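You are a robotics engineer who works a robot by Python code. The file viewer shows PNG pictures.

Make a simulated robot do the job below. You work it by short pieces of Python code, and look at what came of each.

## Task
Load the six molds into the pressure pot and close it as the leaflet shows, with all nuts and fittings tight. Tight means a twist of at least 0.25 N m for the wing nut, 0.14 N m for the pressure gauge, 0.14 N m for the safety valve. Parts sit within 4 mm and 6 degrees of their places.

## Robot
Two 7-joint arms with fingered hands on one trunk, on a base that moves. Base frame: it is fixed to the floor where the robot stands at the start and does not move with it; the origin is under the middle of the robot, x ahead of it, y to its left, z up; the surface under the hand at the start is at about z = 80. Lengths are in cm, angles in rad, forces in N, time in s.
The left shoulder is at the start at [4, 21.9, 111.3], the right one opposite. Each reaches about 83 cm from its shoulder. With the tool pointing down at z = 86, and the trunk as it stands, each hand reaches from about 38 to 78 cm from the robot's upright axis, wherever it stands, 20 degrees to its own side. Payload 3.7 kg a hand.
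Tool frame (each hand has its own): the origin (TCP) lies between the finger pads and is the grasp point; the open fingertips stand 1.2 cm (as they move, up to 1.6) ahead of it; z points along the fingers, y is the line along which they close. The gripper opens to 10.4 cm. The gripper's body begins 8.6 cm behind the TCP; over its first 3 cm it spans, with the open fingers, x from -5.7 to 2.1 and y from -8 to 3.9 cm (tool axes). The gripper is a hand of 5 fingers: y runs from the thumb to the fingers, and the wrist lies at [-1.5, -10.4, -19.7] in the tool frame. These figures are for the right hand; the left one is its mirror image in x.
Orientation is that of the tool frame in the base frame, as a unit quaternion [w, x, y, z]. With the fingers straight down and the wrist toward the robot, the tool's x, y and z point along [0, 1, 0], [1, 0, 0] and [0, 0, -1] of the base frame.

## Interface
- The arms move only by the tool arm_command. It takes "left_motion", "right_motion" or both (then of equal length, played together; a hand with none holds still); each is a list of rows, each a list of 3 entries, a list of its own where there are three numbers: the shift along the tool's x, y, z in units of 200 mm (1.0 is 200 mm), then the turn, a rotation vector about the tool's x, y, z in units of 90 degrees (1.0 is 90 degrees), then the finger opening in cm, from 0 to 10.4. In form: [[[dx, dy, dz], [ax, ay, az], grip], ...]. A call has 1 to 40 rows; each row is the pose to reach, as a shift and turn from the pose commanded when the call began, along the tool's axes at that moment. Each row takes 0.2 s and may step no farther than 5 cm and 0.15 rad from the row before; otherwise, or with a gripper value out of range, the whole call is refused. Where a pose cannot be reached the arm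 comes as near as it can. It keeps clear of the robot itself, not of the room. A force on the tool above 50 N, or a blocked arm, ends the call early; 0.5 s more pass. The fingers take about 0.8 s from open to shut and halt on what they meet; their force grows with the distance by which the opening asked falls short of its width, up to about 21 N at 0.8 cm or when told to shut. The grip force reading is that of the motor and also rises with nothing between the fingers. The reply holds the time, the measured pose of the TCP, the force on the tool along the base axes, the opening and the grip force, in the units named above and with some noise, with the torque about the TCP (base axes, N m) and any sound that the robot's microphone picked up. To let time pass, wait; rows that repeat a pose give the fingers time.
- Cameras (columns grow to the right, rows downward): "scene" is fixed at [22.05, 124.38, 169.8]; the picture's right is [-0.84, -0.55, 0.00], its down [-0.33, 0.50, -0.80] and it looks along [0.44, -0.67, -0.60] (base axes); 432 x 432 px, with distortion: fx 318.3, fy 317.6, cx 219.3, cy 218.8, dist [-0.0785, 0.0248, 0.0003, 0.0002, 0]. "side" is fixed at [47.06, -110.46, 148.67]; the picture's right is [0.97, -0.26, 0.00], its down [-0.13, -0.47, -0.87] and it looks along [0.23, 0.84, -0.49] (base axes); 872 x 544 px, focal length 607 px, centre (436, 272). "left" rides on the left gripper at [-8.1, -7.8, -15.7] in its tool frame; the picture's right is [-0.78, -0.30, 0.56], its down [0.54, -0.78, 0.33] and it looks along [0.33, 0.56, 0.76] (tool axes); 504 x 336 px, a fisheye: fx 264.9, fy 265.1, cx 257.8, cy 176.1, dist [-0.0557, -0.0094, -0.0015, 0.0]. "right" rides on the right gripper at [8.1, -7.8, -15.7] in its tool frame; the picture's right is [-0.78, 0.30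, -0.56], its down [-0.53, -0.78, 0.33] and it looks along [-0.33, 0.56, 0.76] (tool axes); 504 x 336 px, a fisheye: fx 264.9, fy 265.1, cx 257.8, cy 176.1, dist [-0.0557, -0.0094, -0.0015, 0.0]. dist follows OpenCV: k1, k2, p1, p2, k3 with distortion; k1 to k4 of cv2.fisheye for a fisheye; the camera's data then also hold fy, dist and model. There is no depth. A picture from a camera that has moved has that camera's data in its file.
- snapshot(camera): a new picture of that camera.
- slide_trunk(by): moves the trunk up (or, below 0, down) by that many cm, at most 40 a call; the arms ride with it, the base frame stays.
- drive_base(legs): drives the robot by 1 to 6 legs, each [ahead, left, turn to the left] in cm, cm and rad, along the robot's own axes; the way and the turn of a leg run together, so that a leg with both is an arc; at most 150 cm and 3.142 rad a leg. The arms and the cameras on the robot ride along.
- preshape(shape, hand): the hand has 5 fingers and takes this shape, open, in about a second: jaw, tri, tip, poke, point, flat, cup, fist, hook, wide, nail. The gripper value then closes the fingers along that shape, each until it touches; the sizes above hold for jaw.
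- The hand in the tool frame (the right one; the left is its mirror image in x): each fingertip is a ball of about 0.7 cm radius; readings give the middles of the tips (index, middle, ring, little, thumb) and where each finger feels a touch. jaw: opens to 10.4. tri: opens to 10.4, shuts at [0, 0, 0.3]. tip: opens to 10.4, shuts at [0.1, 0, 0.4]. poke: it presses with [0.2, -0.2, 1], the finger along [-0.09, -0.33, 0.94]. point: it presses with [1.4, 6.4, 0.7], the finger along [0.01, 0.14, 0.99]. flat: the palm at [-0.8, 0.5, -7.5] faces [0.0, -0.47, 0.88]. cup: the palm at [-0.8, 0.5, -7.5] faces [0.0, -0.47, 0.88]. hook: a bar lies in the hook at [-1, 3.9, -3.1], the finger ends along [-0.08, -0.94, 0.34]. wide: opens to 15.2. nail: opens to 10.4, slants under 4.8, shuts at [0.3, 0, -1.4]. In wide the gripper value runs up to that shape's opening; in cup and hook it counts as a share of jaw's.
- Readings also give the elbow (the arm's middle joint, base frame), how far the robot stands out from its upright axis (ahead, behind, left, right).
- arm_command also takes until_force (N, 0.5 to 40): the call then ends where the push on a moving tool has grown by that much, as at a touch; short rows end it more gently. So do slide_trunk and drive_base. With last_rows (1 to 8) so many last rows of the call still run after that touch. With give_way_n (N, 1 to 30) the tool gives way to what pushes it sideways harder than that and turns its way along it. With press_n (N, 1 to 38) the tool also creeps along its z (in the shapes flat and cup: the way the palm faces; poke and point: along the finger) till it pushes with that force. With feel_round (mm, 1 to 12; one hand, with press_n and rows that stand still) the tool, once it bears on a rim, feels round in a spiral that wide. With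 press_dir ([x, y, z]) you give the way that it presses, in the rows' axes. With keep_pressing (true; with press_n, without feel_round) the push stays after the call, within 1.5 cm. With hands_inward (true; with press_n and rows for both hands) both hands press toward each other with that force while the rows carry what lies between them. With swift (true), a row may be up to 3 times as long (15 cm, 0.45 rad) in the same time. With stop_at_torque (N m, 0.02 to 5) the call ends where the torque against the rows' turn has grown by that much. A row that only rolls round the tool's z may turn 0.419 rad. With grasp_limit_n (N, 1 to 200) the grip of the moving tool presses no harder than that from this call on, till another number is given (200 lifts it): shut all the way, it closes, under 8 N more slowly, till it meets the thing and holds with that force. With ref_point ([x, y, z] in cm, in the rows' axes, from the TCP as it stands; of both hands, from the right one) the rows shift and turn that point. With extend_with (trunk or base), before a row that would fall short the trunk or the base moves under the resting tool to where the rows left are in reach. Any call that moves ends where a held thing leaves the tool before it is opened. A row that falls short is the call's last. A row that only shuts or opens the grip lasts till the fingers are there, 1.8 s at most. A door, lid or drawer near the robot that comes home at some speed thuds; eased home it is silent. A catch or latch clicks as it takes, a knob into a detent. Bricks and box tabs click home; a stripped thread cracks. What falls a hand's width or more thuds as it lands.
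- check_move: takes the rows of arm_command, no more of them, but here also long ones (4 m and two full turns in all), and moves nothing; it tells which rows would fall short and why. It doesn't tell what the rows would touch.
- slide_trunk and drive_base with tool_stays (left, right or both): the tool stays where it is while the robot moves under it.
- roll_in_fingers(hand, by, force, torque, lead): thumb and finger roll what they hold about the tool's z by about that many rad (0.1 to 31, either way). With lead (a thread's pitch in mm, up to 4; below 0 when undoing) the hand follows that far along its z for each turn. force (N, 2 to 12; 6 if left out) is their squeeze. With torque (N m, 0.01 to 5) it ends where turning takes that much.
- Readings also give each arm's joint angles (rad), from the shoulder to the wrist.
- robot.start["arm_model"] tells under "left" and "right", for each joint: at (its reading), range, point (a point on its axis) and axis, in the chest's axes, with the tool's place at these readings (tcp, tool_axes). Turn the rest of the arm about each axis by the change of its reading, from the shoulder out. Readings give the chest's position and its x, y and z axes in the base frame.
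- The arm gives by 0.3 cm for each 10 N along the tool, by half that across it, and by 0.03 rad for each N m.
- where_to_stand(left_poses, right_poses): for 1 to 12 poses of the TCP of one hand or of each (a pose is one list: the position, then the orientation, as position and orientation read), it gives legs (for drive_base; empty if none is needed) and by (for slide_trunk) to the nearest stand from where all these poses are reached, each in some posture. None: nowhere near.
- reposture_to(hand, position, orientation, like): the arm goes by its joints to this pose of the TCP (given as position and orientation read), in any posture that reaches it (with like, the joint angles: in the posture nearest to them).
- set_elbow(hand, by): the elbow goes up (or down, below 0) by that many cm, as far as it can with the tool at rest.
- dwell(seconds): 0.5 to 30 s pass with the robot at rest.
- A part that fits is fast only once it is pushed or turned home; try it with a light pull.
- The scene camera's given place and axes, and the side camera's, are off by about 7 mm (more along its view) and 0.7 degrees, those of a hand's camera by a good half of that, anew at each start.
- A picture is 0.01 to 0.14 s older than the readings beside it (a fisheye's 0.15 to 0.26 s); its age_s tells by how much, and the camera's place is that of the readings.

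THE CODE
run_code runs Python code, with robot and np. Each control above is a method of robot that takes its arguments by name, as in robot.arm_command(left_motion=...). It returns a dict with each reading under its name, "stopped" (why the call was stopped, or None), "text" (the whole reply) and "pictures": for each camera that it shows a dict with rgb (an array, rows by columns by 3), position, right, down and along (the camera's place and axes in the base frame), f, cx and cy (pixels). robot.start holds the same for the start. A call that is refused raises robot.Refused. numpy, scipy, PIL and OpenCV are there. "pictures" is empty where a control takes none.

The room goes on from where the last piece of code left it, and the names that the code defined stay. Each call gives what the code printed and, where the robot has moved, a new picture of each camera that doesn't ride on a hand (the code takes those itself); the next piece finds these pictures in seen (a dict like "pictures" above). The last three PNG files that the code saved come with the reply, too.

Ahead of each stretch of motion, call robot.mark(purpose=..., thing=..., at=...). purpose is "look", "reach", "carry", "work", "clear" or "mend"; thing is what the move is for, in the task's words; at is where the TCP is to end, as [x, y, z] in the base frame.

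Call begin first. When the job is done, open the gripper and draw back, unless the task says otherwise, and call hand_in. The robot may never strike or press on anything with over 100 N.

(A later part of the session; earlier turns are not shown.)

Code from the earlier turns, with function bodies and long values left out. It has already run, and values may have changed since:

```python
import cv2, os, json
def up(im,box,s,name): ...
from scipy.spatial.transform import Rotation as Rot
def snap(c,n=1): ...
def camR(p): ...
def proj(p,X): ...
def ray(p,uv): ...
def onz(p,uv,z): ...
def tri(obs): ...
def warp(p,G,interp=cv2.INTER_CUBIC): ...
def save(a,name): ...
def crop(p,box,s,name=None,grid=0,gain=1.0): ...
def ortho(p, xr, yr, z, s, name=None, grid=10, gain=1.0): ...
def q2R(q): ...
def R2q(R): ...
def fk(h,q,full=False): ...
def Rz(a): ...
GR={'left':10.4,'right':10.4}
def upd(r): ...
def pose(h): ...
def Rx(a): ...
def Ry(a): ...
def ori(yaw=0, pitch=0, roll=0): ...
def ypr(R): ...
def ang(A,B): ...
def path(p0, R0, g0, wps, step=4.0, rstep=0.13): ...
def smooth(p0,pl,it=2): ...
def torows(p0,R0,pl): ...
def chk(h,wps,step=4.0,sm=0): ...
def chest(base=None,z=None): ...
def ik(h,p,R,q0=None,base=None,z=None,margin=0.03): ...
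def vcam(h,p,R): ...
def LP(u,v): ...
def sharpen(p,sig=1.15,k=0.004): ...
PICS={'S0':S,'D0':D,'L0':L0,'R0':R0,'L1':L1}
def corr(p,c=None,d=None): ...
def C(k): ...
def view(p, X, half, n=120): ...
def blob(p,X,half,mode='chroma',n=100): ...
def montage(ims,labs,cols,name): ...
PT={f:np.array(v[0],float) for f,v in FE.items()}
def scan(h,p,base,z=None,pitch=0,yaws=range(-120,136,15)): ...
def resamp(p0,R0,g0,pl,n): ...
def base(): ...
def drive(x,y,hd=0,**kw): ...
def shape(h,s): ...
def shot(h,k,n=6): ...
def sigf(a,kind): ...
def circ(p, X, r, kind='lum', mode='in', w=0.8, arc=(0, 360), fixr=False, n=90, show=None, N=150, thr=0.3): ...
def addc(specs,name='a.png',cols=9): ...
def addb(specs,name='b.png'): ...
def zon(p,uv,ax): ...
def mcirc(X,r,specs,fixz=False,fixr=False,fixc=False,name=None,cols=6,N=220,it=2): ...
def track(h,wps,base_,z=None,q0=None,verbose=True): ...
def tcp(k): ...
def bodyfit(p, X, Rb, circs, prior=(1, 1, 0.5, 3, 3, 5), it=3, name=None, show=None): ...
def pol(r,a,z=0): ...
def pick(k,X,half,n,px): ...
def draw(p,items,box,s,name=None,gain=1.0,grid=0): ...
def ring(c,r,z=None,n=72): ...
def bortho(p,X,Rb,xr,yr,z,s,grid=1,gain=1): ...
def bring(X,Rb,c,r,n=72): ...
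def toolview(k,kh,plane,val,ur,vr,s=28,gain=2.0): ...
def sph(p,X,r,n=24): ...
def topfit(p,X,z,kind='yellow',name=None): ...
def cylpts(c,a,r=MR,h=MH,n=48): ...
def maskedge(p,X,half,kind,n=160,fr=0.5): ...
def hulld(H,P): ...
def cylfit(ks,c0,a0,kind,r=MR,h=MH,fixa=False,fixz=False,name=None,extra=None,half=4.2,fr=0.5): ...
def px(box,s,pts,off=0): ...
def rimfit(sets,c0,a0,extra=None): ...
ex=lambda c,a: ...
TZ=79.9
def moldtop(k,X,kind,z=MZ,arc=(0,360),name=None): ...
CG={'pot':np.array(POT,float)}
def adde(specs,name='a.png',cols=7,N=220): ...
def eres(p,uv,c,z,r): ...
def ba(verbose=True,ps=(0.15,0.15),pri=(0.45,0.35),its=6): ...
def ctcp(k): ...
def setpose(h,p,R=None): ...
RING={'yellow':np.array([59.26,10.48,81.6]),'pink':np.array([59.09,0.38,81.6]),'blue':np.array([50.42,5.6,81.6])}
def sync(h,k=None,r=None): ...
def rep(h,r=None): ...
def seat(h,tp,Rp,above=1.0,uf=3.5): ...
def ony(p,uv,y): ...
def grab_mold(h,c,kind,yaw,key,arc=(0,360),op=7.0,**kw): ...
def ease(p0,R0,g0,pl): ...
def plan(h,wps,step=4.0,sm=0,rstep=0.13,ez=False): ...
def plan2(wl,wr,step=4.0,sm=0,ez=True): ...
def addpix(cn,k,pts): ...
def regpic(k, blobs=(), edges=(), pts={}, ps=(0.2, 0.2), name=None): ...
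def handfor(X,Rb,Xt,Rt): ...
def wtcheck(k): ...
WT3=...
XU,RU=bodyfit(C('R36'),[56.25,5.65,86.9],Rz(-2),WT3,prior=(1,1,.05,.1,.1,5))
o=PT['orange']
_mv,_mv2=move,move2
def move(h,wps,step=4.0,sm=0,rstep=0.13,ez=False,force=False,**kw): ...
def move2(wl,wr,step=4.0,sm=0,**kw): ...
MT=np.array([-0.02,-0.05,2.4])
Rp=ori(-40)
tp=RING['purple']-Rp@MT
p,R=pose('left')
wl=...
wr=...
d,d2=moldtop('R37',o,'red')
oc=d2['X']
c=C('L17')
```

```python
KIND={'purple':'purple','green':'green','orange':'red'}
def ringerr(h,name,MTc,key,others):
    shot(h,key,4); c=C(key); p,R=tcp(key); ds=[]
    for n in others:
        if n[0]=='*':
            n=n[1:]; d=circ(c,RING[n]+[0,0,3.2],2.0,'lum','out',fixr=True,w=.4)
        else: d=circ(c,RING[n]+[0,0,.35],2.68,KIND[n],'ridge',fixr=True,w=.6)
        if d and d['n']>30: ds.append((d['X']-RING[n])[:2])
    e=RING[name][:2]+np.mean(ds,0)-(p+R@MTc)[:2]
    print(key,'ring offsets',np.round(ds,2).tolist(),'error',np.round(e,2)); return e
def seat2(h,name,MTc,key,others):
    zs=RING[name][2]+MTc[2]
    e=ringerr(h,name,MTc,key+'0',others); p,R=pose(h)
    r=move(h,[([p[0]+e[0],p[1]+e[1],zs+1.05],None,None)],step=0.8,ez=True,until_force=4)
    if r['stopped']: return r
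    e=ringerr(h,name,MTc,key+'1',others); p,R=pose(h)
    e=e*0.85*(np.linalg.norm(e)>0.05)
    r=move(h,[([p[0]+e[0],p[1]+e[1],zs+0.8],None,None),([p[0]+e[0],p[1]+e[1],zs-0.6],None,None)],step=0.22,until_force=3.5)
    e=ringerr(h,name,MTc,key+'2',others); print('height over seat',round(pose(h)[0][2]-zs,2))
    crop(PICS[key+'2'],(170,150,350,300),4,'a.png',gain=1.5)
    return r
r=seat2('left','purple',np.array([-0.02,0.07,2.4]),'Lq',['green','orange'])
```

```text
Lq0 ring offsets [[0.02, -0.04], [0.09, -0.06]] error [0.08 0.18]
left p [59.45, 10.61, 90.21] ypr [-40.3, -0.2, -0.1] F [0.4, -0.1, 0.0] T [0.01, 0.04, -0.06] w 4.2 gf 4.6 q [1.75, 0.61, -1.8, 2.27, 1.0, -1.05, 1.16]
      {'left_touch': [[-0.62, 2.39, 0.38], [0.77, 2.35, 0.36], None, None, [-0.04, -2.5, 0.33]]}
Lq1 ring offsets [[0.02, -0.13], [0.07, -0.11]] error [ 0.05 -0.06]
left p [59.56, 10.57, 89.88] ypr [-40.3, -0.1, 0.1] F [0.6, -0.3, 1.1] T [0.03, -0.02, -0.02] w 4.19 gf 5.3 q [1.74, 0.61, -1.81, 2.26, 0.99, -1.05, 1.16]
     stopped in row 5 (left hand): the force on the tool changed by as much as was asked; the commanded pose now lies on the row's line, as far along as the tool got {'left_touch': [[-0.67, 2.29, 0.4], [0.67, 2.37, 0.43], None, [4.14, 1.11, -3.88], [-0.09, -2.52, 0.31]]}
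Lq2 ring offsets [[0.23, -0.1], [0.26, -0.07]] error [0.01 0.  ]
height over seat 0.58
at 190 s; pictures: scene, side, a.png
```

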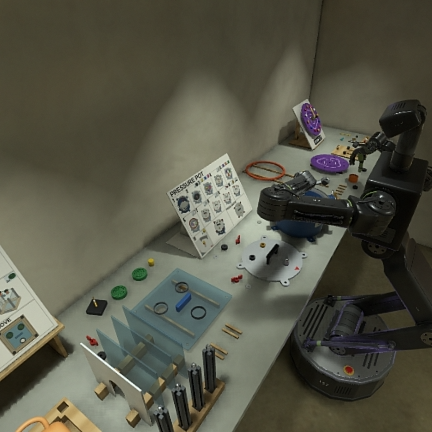

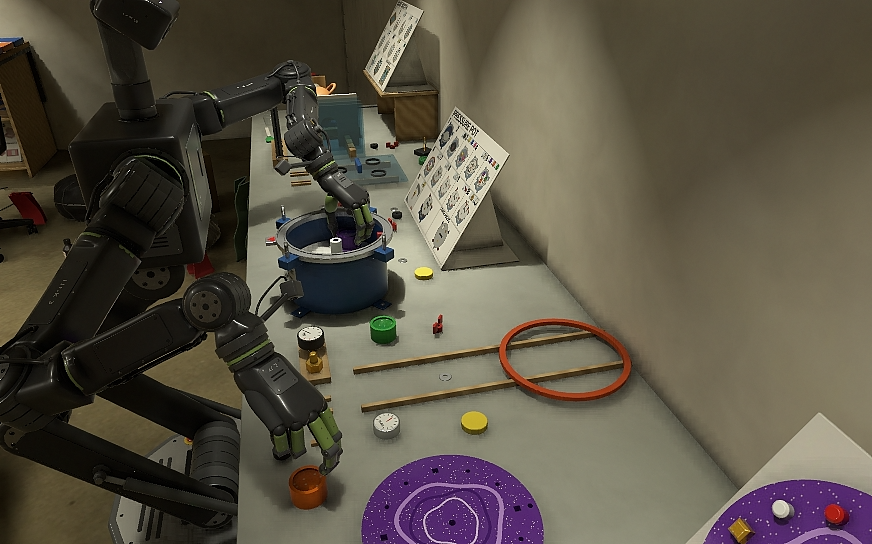

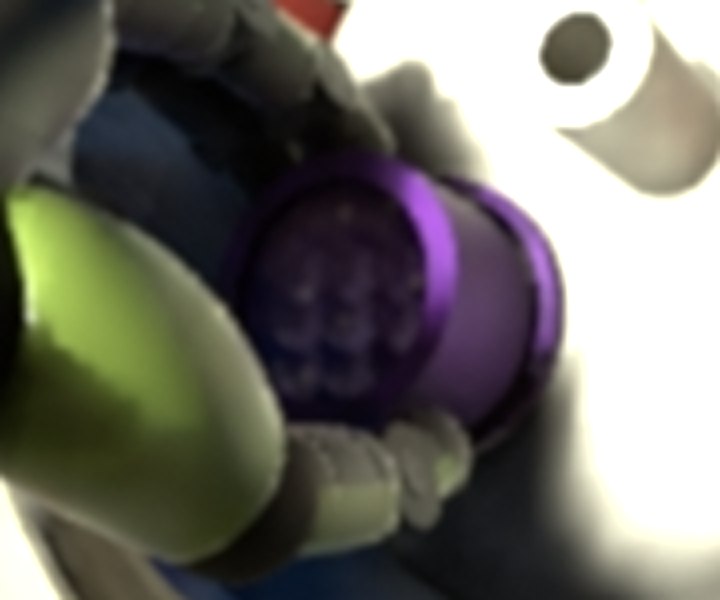

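```python
p,R=pose('left'); piv=p+R@[0,0,2.4]
R2=R@Rot.from_rotvec([0,np.radians(4.5),0]).as_matrix(); p2=piv-R2@[0,0,2.4]
r=move('left',[(p2+[0,0,0.05],R2,None),(p2+[0,0,-0.9],R2,None)],step=0.2,rstep=0.03,until_force=5)
p,R=pose('left'); print('base centre',p+R@[0,0,2.4])
shot('left','Lq3',4); crop(PICS['Lq3'],(170,150,350,300),4,'a.png',gain=1.5)
```

```text
left p [59.34, 10.37, 89.63] ypr [-40.2, 0.1, 4.6] F [-0.9, 0.3, 1.2] T [0.02, -0.02, -0.01] w 4.19 gf 5.7 q [1.74, 0.55, -1.82, 2.28, 0.93, -1.13, 1.21]
     stopped in row 8 (left hand): the force on the tool changed by as much as was asked; the commanded pose now lies on the row's line, as far along as the tool got {'left_touch': [[-0.69, 2.32, 0.42], [0.73, 2.21, 0.43], None, None, [-0.06, -2.56, 0.3]]}
base centre [59.46137408 10.50892414 87.23319432]
at 192 s; pictures: scene, side, a.png
```

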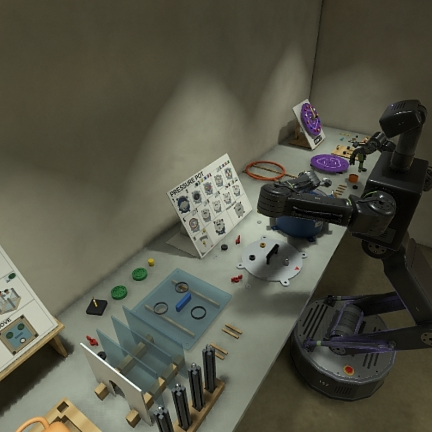

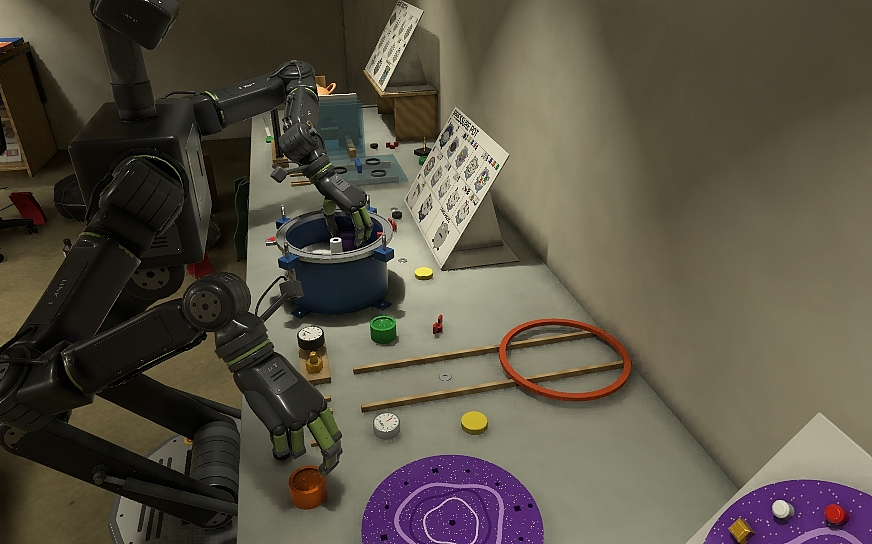

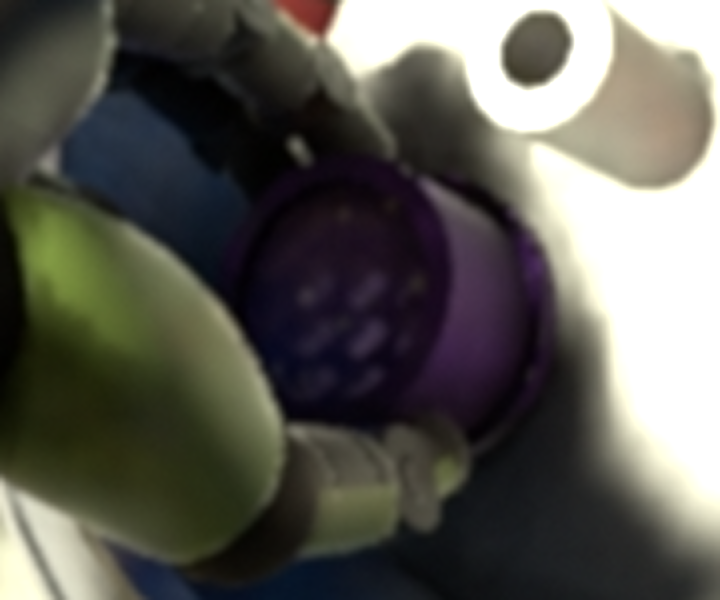

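```python
p,R=pose('left'); d=-R[:,0]*0.15; d[2]=0
r=move('left',[(p+d+[0,0,0.1],None,None),(p+d+[0,0,-0.6],None,None)],step=0.15,until_force=4)
p,R=pose('left'); print('base centre',p+R@[0,0,2.4])
robot.mark(purpose='clear',thing='purple mold',at=[59,14,100])
r=move('left',[(None,None,5.0),(None,None,5.6),(None,None,5.6),(p+[0,0,2.5],None,5.6,1.2),(p+[0,0.5,8],ori(-40),5.8),([59,20,101],ori(-35),7)],step=2.5,ez=True)
shot('left','L18',8); c=C('L18')
ds=[(circ(c,RING[n]+[0,0,.35],2.68,KIND[n],'ridge',fixr=True,w=.6)['X']-RING[n])[:2] for n in('green','orange')]; print(np.round(ds,2)); o_=np.r_[np.mean(ds,0),0]
d=circ(c,RING['purple']+o_+[0,0,3.2],2.5,'purple','in',w=.5); print('top - ring',np.round(d['X']-RING['purple']-o_,2),d['r'],d['n'])
uv=proj(c,RING['purple']+[0,0,2]).astype(int)
draw(c,[(ring(RING['purple']+o_,2.5,90.1,30),(0,255,255)),(ring(RING['purple']+o_,2.68,87.45,30),(0,255,0))],(uv[0]-40,uv[1]-35,uv[0]+40,uv[1]+35),9,'a.png',1.5)
```

```text
left p [59.31, 10.33, 89.61] ypr [-40.2, 0.1, 4.6] F [-0.2, -0.2, 0.1] T [0.03, -0.02, 0.04] w 4.29 gf 6.1 q [1.74, 0.55, -1.82, 2.28, 0.93, -1.13, 1.21]
     stopped in row 6 (left hand): the force on the tool changed by as much as was asked; the commanded pose now lies on the row's line, as far along as the tool got {'left_touch': [[-0.69, 2.29, 0.34], [0.62, 2.18, 0.43], None, [4.46, 0.96, -3.95], [-0.05, -2.55, 0.35]]}
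base centre [59.43391266 10.46867324 87.21430287]
left p [59.08, 20.04, 100.86] ypr [-34.8, -0.2, -0.1] F [-0.1, -0.4, -1.0] T [-0.04, 0.03, 0.01] w 6.94 gf 0.1 q [1.96, 0.96, -1.62, 2.34, 1.44, -1.17, 0.88]
[[ 0.18 -0.12]
 [ 0.21 -0.14]]
top - ring [-0.08 -0.17  3.2 ] 2.4704641188028806 80
at 198 s; pictures: scene, side, a.png
```

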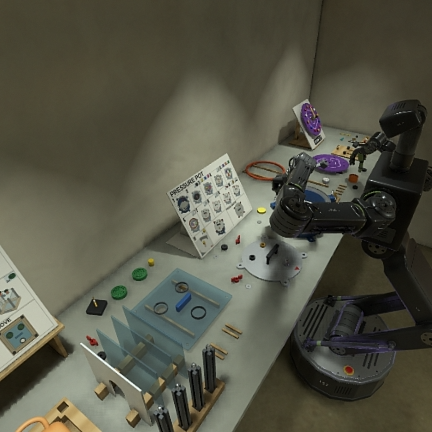

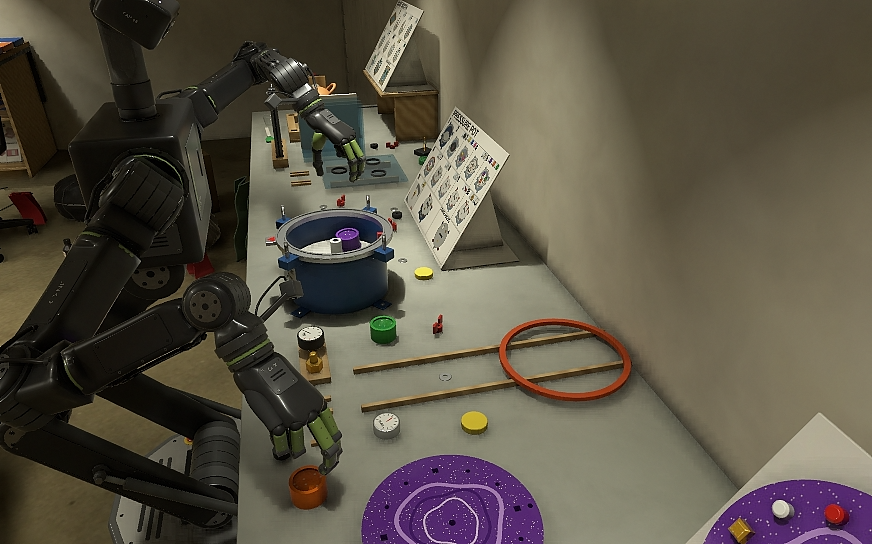

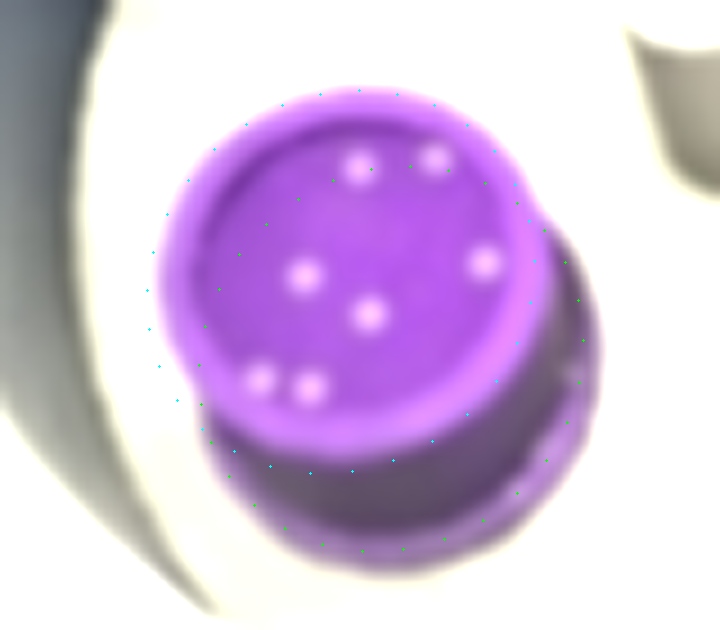

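```python
shot('side','D14',8); c=C('L18')
X,Rb=bodyfit(c,d['X'],np.eye(3),[([0,0,0],2.02,'lum','out',dict(w=.25,thr=.15))],prior=(1,1,.3,30,30,.1))
e=C('D14'); t=d['X']-o_
a=draw(e,[(ring(t,2.5,90.1,30),(0,255,255)),(ring([56.26,5.69],1.1,91.25,14),(255,0,0)),(ring(CG['pot'],10.32,93.5),(0,255,0))],(320,215,372,258),16,'a.png',1.3)
```

```text
body [59.42 10.34 90.36] zyx [-0.1 -2.1  4.8] [(87, 0.0, 0.02)]
at 198 s; pictures: a.png
```

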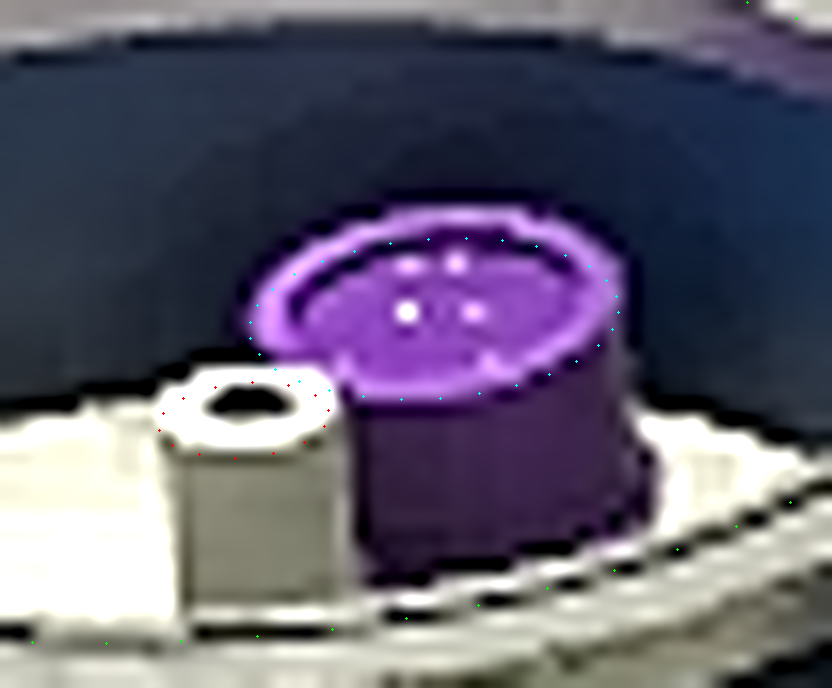

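```python
robot.mark(purpose='mend',thing='purple mold',at=[59.55,10.4,90.0])
Rp=ori(-40)
move('left',[([59.5,12,98],Rp,6.2),([59.5,10.4,95],Rp,6.2,2),([59.5,10.4,92.3],Rp,6.2,2)],step=3,sm=1,ez=True)
shot('left','L19',5); c=C('L19'); p,R=tcp('L19')
d2=circ(c,[59.45,10.35,90.35],2.0,'lum','out',w=.4,thr=.15); t=R.T@(d2['X']-p); print(np.round(t,2),d2['r'],d2['n'])
p,R=pose('left'); g=p+R@[t[0]+0.12,t[1]-0.15,0]
r=move('left',[([g[0],g[1],90.05],None,6.0)],step=0.6,until_force=4,ez=True)
shot('left','L20',4); c=C('L20'); p,R=tcp('L20')
d2=circ(c,d2['X'],2.0,'lum','out',w=.4,thr=.15); t=R.T@(d2['X']-p); print(np.round(t,2),d2['r'],d2['n'])
crop(PICS['L20'],(170,150,350,300),4,'a.png',gain=1.5)
```

```text
left p [59.33, 10.39, 92.25] ypr [-39.9, -0.1, -0.1] F [1.2, -0.7, -1.1] T [-0.01, 0.0, -0.01] w 6.18 gf 0.0 q [1.78, 0.61, -1.75, 2.27, 1.08, -1.08, 1.14]
[-0.05 -0.16  1.9 ] 2.0623882748141744 58
left p [59.27, 10.86, 90.13] ypr [-39.9, -0.1, -0.0] F [0.7, 0.1, 0.4] T [-0.01, 0.0, -0.01] w 6.03 gf 0.0 q [1.73, 0.62, -1.78, 2.28, 1.0, -1.07, 1.16]
[-0.06  0.24 -0.21] 2.2590863784822828 34
at 202 s; pictures: scene, side, a.png
```

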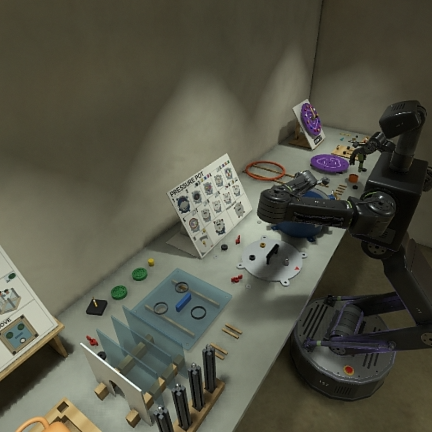

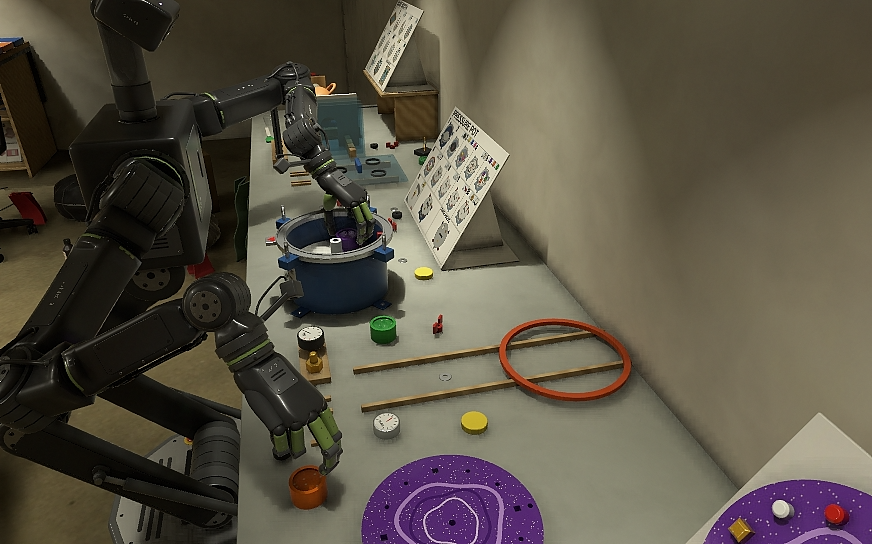

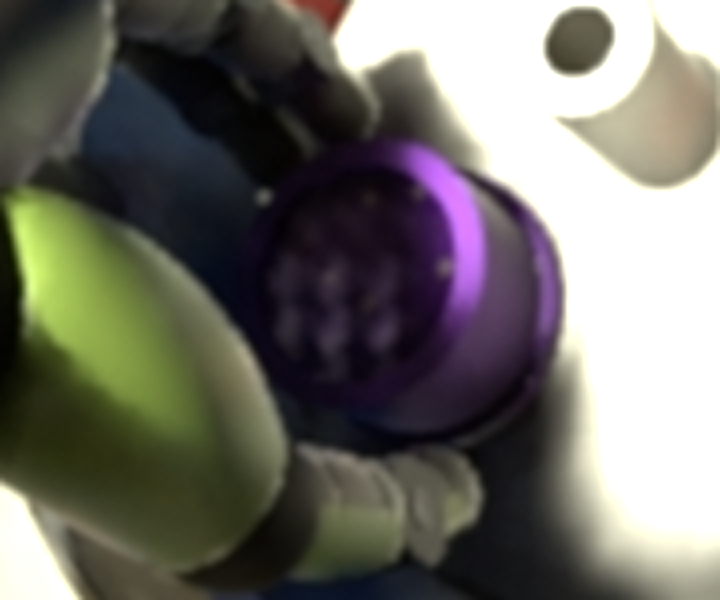

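```python
p,R=pose('left'); g=p+R@[-0.15,0.38,0]
r=move('left',[([g[0],g[1],89.98],None,5.7),(None,None,4.0)],grasp_limit_n=8)
ok=r.get('left_touch') and all(r['left_touch'][i] for i in(0,1,4))
shot('left','L21',3)
if ok:
    p,R=pose('left'); d=-R[:,0]; d[2]=0
    r=move('left',[(p+d*0.1+[0,0,0.1],None,None),(p+d*0.42+[0,0,0.08],None,None),(p+d*0.4+[0,0,-0.05],None,None)],step=0.12,ez=True)
    shot('left','L22',3)
    r=move('left',[(None,None,5.0),(None,None,5.7),(None,None,5.7)],ez=True)
    shot('left','L23',3); shot('side','D15',6)
    save(np.hstack([crop(PICS[k],(215,170,325,275),5,gain=1.6) for k in('L21','L22','L23')]),'a.png')
    draw(C('D15'),[(ring([59.36,10.5],2.5,90.1,30),(0,255,255))],(320,215,372,258),12,'b.png',1.6)
```

```text
left p [59.4, 10.4, 90.01] ypr [-39.9, -0.2, -0.1] F [-1.9, 2.0, 0.1] T [0.01, 0.02, -0.02] w 4.31 gf 8.4 q [1.72, 0.6, -1.78, 2.26, 1.0, -1.07, 1.16]
      {'left_touch': [[-0.77, 2.39, 0.43], [0.7, 2.45, 0.39], None, None, [-0.08, -2.38, 0.31]]}
left p [59.26, 10.16, 90.0] ypr [-39.6, -0.0, 0.0] F [0.3, 5.3, 3.0] T [0.04, 0.05, 0.05] w 4.31 gf 8.1 q [1.72, 0.59, -1.78, 2.27, 0.99, -1.09, 1.18]
      {'left_mean force': [-0.13, 5.78, 3.29], 'left_touch': [[-0.66, 2.32, 0.47], [0.71, 2.22, 0.42], None, None, [0.0, -2.59, 0.3]]}
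left p [59.33, 10.06, 90.01] ypr [-39.7, -0.1, 0.1] F [0.3, 0.5, -0.1] T [0.02, -0.04, -0.01] w 5.62 gf 0.0 q [1.72, 0.59, -1.78, 2.27, 0.99, -1.09, 1.18]
      {'left_mean force': [-0.09, 0.86, 0.31]}
at 208 s; pictures: scene, side, a.png, b.png
```

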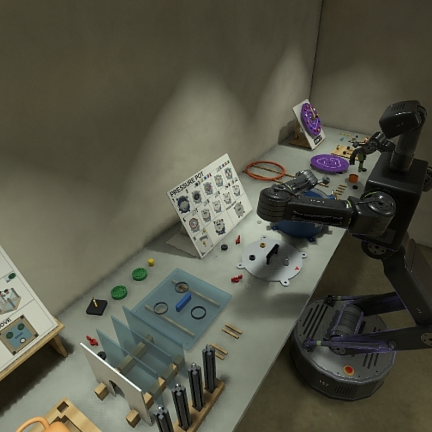

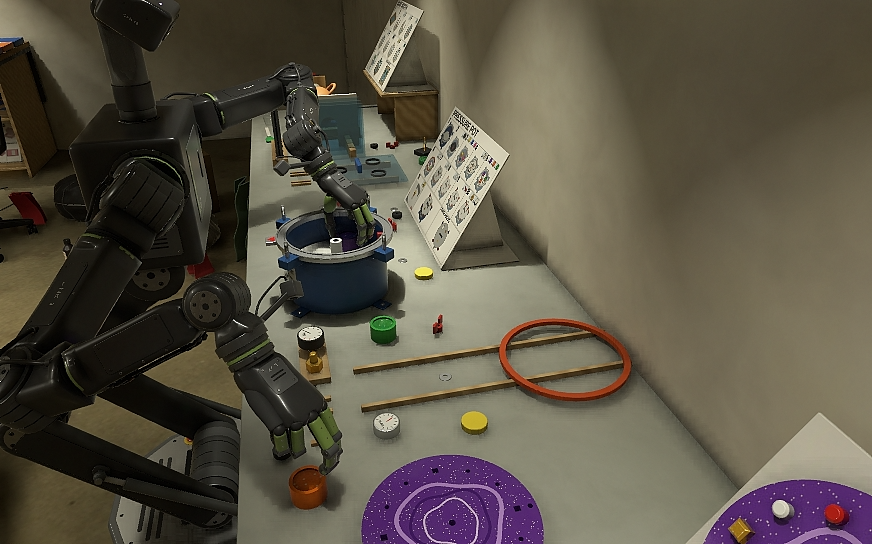

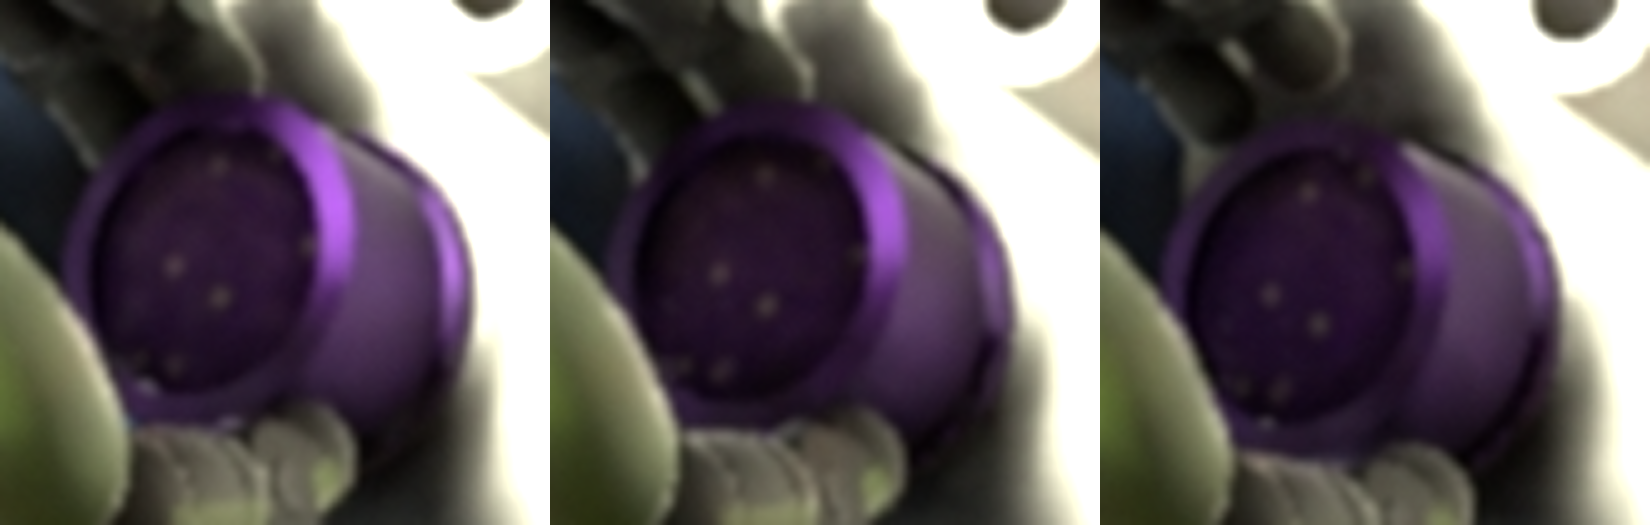

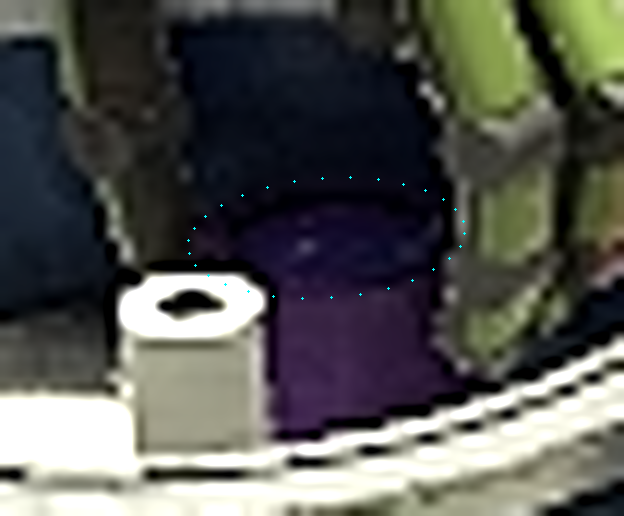

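```python
robot.mark(purpose='clear',thing='purple mold',at=[56,42,103])
p,R=pose('left')
r=move('left',[(p+[0,0.1,2.5],None,5.7,1.2),(p+[0,0.8,9],None,6),([58,24,102],ori(-25),7),([56,42,103],ori(0),7)],step=3.5,sm=1,ez=True)
shot('side','D16',8); shot('left','L24',8)
a=draw(C('D16'),[(ring([59.36,10.5],2.5,90.1,30),(0,255,255))],(320,215,372,258),10,None,1.3)
def rolled(yaw,h,a=10): return ori(yaw)@Rot.from_rotvec([0,np.radians(a if h=='left' else -a),0]).as_matrix()
def grab_mold2(h,c,kind,Rg,key,zg=82.55):
    off=Rg@[0,0,0.35]; off[2]=0
    r=move(h,[([c[0]-off[0],c[1]-off[1],zg],Rg,7.0)],step=1.5,rstep=0.06,ez=True)
    shot(h,key+'a',3); p,R=tcp(key+'a')
    d,d2=moldtop(key+'a',c,kind); e=d2['X']-off-p-R@[0,0.1,0]; e[2]=0; print('err',np.round(e,2))
    if np.abs(e).max()>0.7 or d2['n']<45: print('not closing'); return None
    p,R=pose(h)
    r=move(h,[(p+e*(np.abs(e).max()>0.12)+[0,0,zg-p[2]],None,6.0),(None,None,4.0)],grasp_limit_n=14)
    shot(h,key+'b',3); p,R=tcp(key+'b')
    d,d2=moldtop(key+'b',p,kind); B=d2['X'].copy(); B[2]=TZ
    return R.T@(B-p),R.T@np.array([0,0,1.])
robot.mark(purpose='reach',thing='orange mold',at=[oc[0],oc[1],82.55])
G=grab_mold2('right',oc,'red',rolled(-50,'right'),'Ro'); print(G)
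b=cv2.resize(crop(PICS['Rob'],(190,150,330,290),3,gain=1.3),(430,430))
save(np.hstack([a,b]),'a.png')
```

```text
left p [56.18, 41.81, 102.79] ypr [-0.4, 0.2, -0.3] F [-0.1, 1.0, -0.6] T [-0.03, 0.01, -0.03] w 6.91 gf 0.1 q [2.03, 1.61, -1.52, 2.39, 1.48, -1.48, 0.79]
right p [45.44, -49.27, 82.38] ypr [-50.0, -0.0, -10.1] F [-0.2, 0.4, 0.1] T [0.01, 0.02, -0.03] w 7.05 gf 0.1 q [2.21, 2.24, -2.2, 2.16, -2.54, 1.4, -2.3]
Roa outer [ 45.21 -49.4   83.1 ] 2.45 49 inner [ 45.17 -49.45  83.1 ] 1.98 83
err [-0.36 -0.11  0.  ]
right p [45.06, -49.41, 82.49] ypr [-50.0, -0.1, -10.1] F [-0.5, 0.7, 0.3] T [0.02, -0.01, 0.02] w 4.35 gf 11.2 q [2.2, 2.25, -2.19, 2.16, -2.53, 1.4, -2.31]
      {'right_touch': [[0.83, 2.43, 0.43], [-0.75, 2.46, 0.19], None, None, [0.14, -2.35, 0.35]]}
Rob outer [ 45.15 -49.32  83.1 ] 2.46 59 inner [ 45.07 -49.35  83.1 ] 1.99 85
(array([0.43787442, 0.0497246 , 2.4803359 ]), array([-0.17430516, -0.00172617, -0.98469017]))
at 216 s; pictures: scene, side, a.png
```

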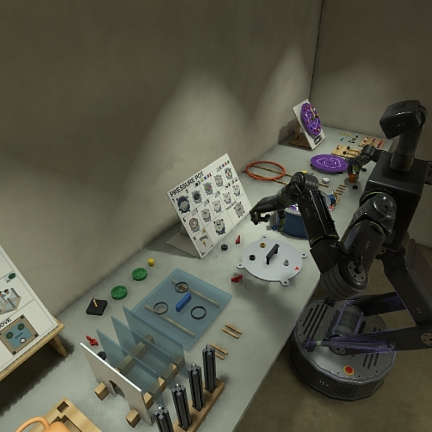

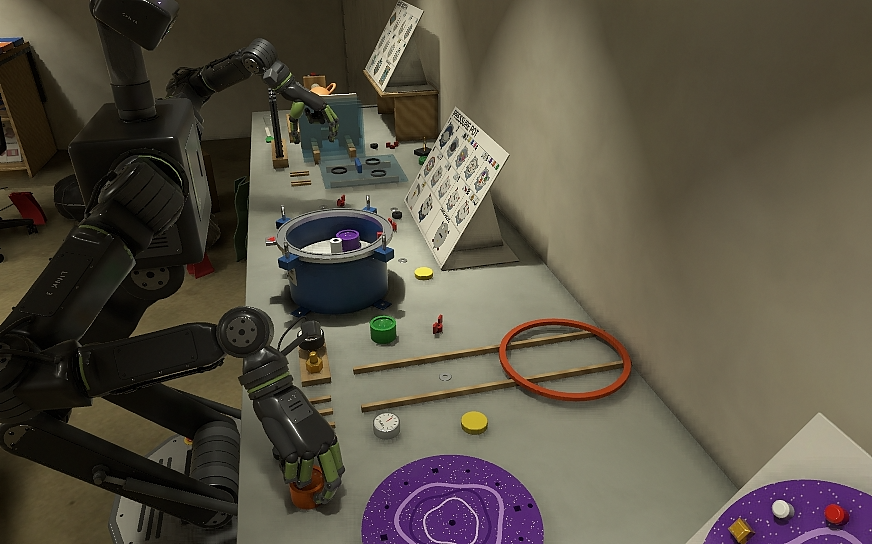

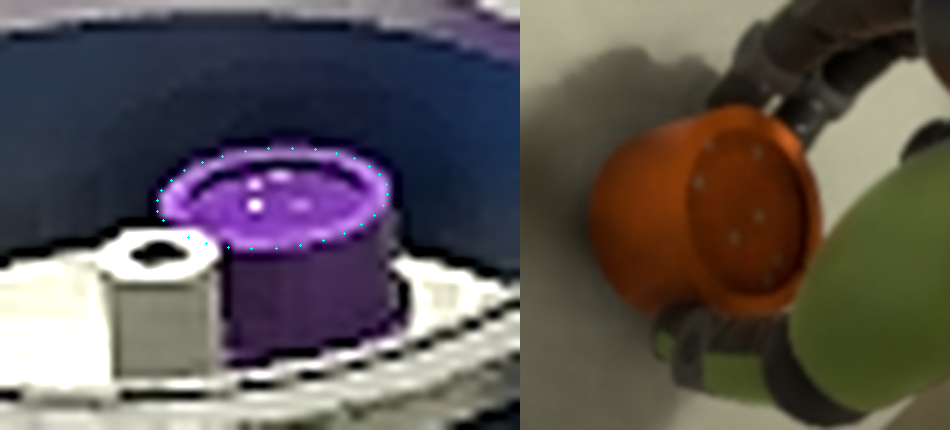

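```python
print(pose('right'), GR, G, base())
```

```text
(array([ 45.06295904, -49.41050512,  82.49438599]), array([[ 0.75465567,  0.64211243, -0.13485717],
       [ 0.63232877, -0.76660983, -0.11166781],
       [-0.17508612, -0.00100332, -0.98455261]])) {'left': 7.0, 'right': 4.0} (array([0.43787442, 0.0497246 , 2.4803359 ]), array([-0.17430516, -0.00172617, -0.98469017])) [ 2.154e+01  9.390e+00 -1.000e-02]
at 216 s; pictures: none, as the robot has not moved
```

```python
p,R=pose('right')
Rp=rolled(-82,'right'); MTc=G[0].copy()
tp=RING['orange']-Rp@MTc
print(tp)
wps=[([45.3,-49.3,86],None,None),([50,-45,93],rolled(-55,'right'),None),([56,-36,100],rolled(-62,'right'),None),([56,-20,102.5],rolled(-72,'right'),None),([tp[0]+1.5,tp[1]-3,102.5],Rp,None),([tp[0]+0.8,tp[1],99],Rp,None),([tp[0]+0.3,tp[1],tp[2]+3.0],Rp,None)]
rows=plan('right',wps,4.0,2,0.13,True)
print(len(rows),robot.check_move(right_motion=rows)['text'][:500])
import inspect
```

```text
[50.3996292   5.99955014 89.41190553]
26 every row is in reach
right fingertips at the last pose, as now bent (base frame): [[51.8, 3.2, 91.9], [50.1, 3.1, 92.3], [49.1, 6.4, 98.8], [48.2, 6.4, 99.6], [50.1, 8.8, 92.2]]
at 216 s; pictures: scene, side
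```

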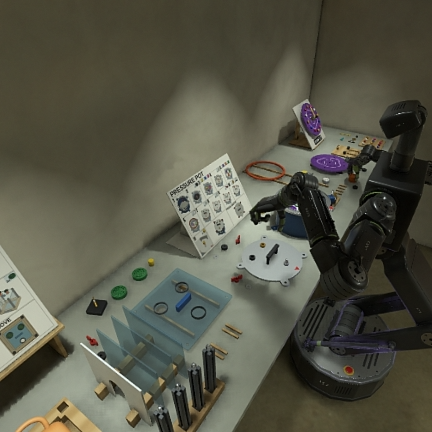

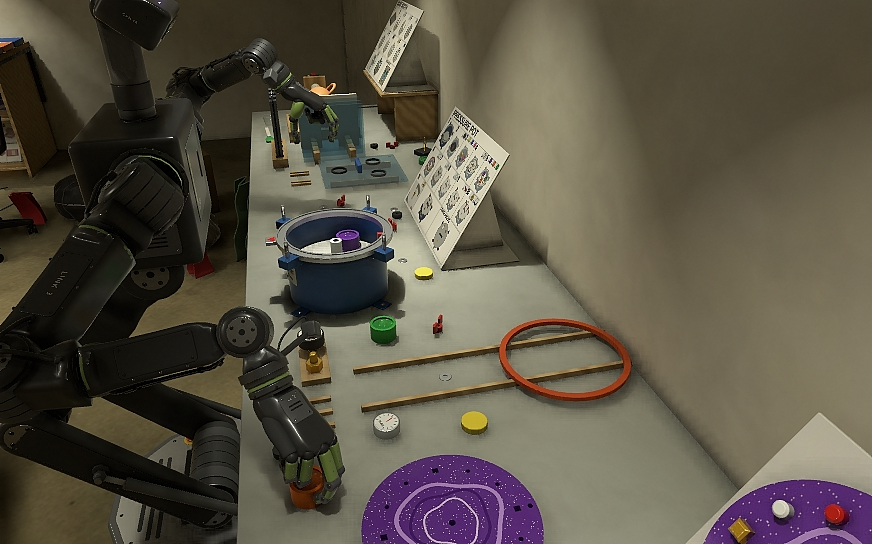

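```python
robot.mark(purpose='carry',thing='orange mold',at=[float(x) for x in tp])
r=move('right',wps,step=4.0,sm=2,ez=True); rep(r) if 'rep' in dir() else None
shot('right','or0',4)
view_=PICS['or0']['rgb']
crop(PICS['or0'],(120,90,400,320),3,'a.png',gain=1.4)
print(pose('right'))
```

```text
right p [50.64, 5.88, 92.44] ypr [-81.8, 0.1, -10.1] F [0.1, 0.4, -0.4] T [-0.02, 0.0, 0.02] w 4.35 gf 8.5 q [2.01, -0.02, -1.89, 1.91, -1.05, 1.78, -0.02]
      {'right_touch': [[0.74, 2.4, 0.35], [-0.74, 2.26, 0.25], None, None, [0.07, -2.58, 0.24]]}
Traceback (most recent call last):
  File "code100", line 2, in <module>
    r=move('right',wps,step=4.0,sm=2,ez=True); rep(r) if 'rep' in dir() else None
                                               ~~~^^^
  File "code51", line 15, in rep
    p,R=pose(h)
        ~~~~^^^
  File "code6", line 11, in pose
    def pose(h): return np.array(ST[h+'_position'],float), q2R(ST[h+'_orientation'])
                                    ~^~~~~~~~~~~~
TypeError: unsupported operand type(s) for +: 'dict' and 'str'
at 222 s; pictures: scene, side
```

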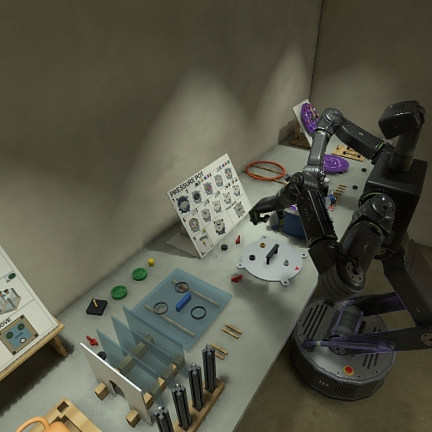

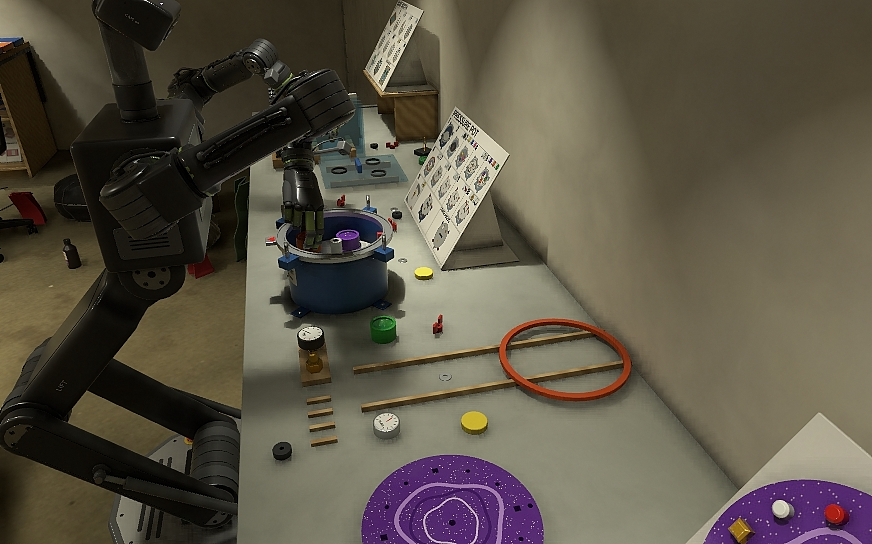

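```python
shot('right','or0',4)
p,R=tcp('or0'); c=C('or0')
top=p+R@(G[0]+3.2*G[1])
print(top)
crop(PICS['or0'],(120,70,400,300),3,'a.png',gain=1.4)
print(KIND,RING)
```

```text
[50.74364706  5.92608381 93.03206769]
{'purple': 'purple', 'green': 'green', 'orange': 'red'} {'yellow': array([59.26, 10.48, 81.6 ]), 'pink': array([59.13,  0.43, 81.6 ]), 'blue': array([50.5,  5.7, 81.6]), 'purple': array([59.41216335, 10.63300115, 86.89333558]), 'green': array([58.96487978,  0.49304373, 86.89427628]), 'orange': array([50.40706082,  5.95038132, 86.89321541])}
at 222 s; pictures: a.png
```

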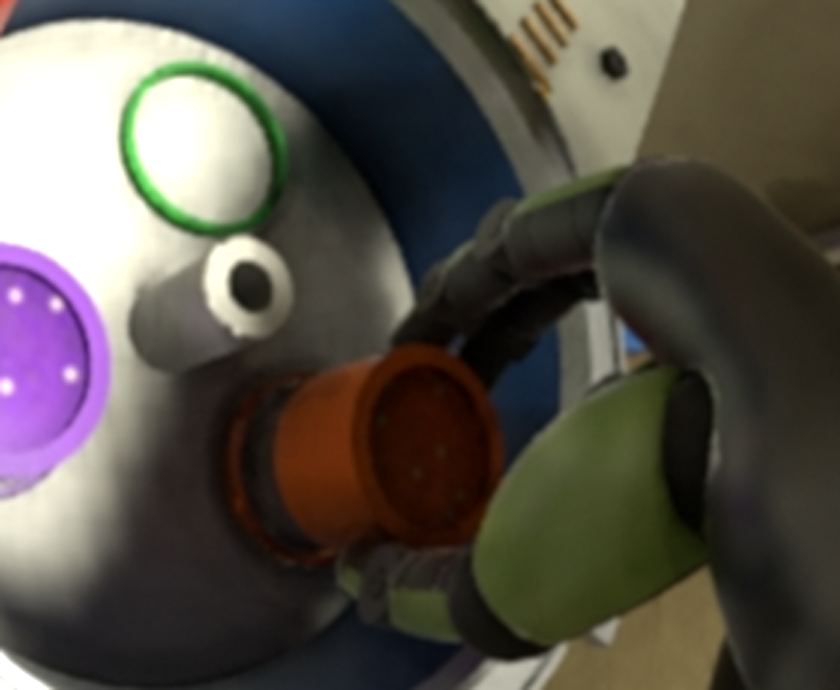

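```python
B=p+R@G[0]
d,d2=moldtop('or0',top,'red',z=top[2])
cam=np.array(c['position']); ang=np.degrees(np.arctan2(cam[1]-B[1],cam[0]-B[0])); print(cam,ang)
X,Rb=bodyfit(c,B,np.eye(3),[([0,0,3.2],2.0,'lum','out',dict(w=.35)),([0,0,3.2],2.47,'red','in',dict(w=.4,arc=(ang+100,ang+260))),([0,0,0],2.5,'red','in',dict(w=.4,arc=(ang-60,ang+60)))],prior=(1,1,0.15,3,3,1),name='b.png')
print(R.T@(X-p), R.T@Rb[:,2], G)
e=ringerr('right','orange',G[0],'or0b',['green','*purple'])
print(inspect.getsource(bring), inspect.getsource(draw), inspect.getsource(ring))
```

```text
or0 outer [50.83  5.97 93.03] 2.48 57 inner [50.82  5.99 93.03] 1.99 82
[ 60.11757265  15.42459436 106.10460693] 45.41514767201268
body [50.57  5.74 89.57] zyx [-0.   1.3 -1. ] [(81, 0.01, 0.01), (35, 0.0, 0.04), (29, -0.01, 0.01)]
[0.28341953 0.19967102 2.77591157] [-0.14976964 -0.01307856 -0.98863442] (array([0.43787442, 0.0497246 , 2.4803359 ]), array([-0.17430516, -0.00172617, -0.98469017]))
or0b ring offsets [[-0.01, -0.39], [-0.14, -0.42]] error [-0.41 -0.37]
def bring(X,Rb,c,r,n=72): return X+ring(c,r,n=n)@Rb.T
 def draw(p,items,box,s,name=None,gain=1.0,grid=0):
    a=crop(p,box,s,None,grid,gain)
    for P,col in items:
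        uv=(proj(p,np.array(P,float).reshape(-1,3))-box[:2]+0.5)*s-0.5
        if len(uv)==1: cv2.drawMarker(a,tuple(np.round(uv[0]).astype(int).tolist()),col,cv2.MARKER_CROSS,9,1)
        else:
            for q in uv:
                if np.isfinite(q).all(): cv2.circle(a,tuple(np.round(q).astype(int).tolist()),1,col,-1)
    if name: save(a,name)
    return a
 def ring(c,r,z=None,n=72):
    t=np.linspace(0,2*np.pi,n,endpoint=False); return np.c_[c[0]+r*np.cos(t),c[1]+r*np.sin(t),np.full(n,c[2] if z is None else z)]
at 222 s; pictures: b.png
```

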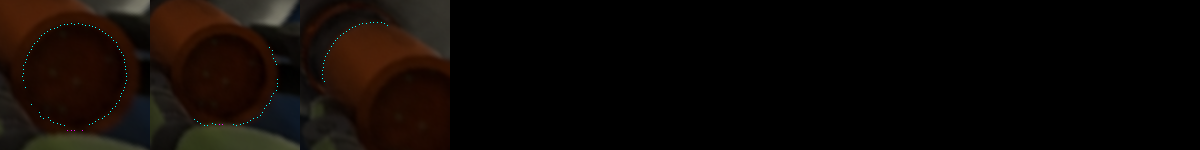

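```python
c=C('or0b'); p,R=tcp('or0b')
d=circ(c,RING['orange']+[0,-.3,.35],2.68,'red','ridge',fixr=True,w=.5,arc=(-25,115)); print('orange ring',d['X'],d['n'],d['e'])
MTc=G[0]+R.T@np.array([0.07,0.05,0]); print(MTc)
draw(c,[(ring(d['X'],2.68),(0,255,255)),(ring(p+R@MTc,2.5),(255,255,0)),(ring(p+R@MTc+[0,0,3.2],2.5),(255,255,0))],np.array((170,160,310,280)),7,'b.png',gain=2)
```

```text
orange ring [50.31914796  5.57307581 87.24321541] 34 0.022407175528017298
[0.51320914 0.01040731 2.46696313]
at 222 s; pictures: b.png
```

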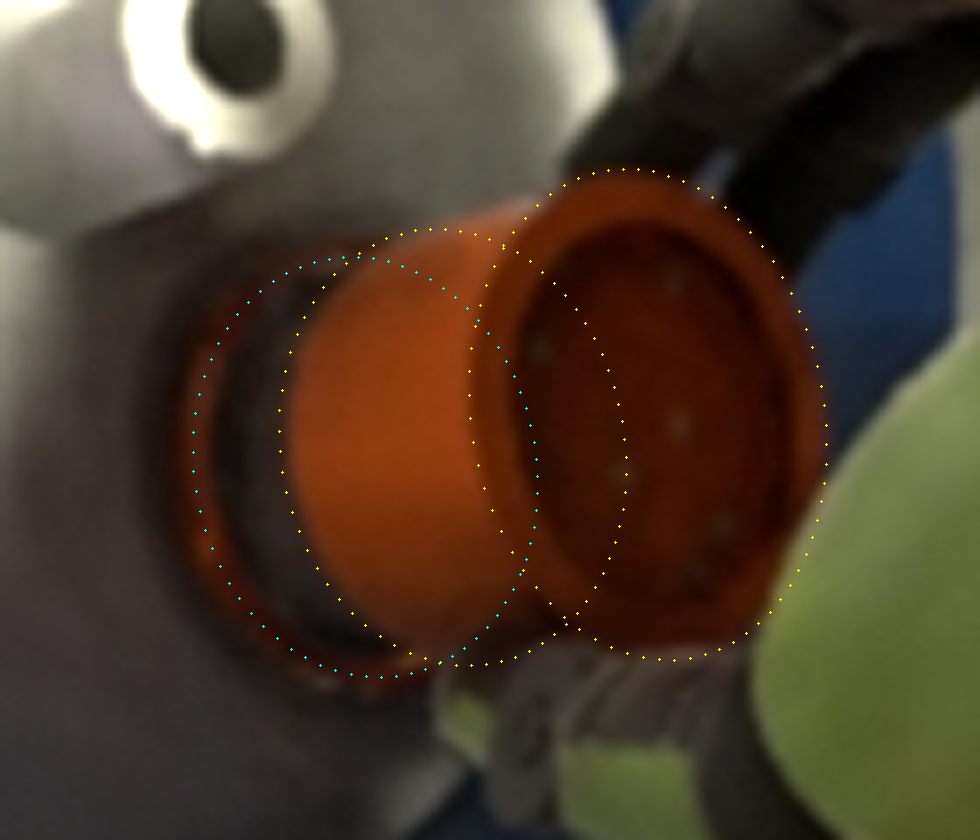

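```python
MTc=G[0].copy()
r=seat2('right','orange',MTc,'ors',['green','*purple'])
print(r['stopped'])
```

```text
ors0 ring offsets [[-0.01, -0.39], [-0.14, -0.42]] error [-0.41 -0.37]
Traceback (most recent call last):
  File "code91", line 15, in seat2
    r=move(h,[([p[0]+e[0],p[1]+e[1],zs+1.05],None,None)],step=0.8,ez=True,until_force=4)
  File "code90", line 4, in move
    rows=plan(h,wps,step,sm,rstep,ez)
  File "code72", line 7, in plan
    p0,R0=pose(h); pl=path(p0,R0,GR[h],wps,step,rstep)
                      ~~~~^^^^^^^^^^^^^^^^^^^^^^^^^^^^
  File "code6", line 26, in path
    n=max(1,int(np.ceil(max(np.linalg.norm(p-p0)/st,ang(R0,R)/rstep))))
                                                    ~~~^^^^^^
TypeError: 'numpy.float64' object is not callable
at 222 s; pictures: none, as the robot has not moved
```

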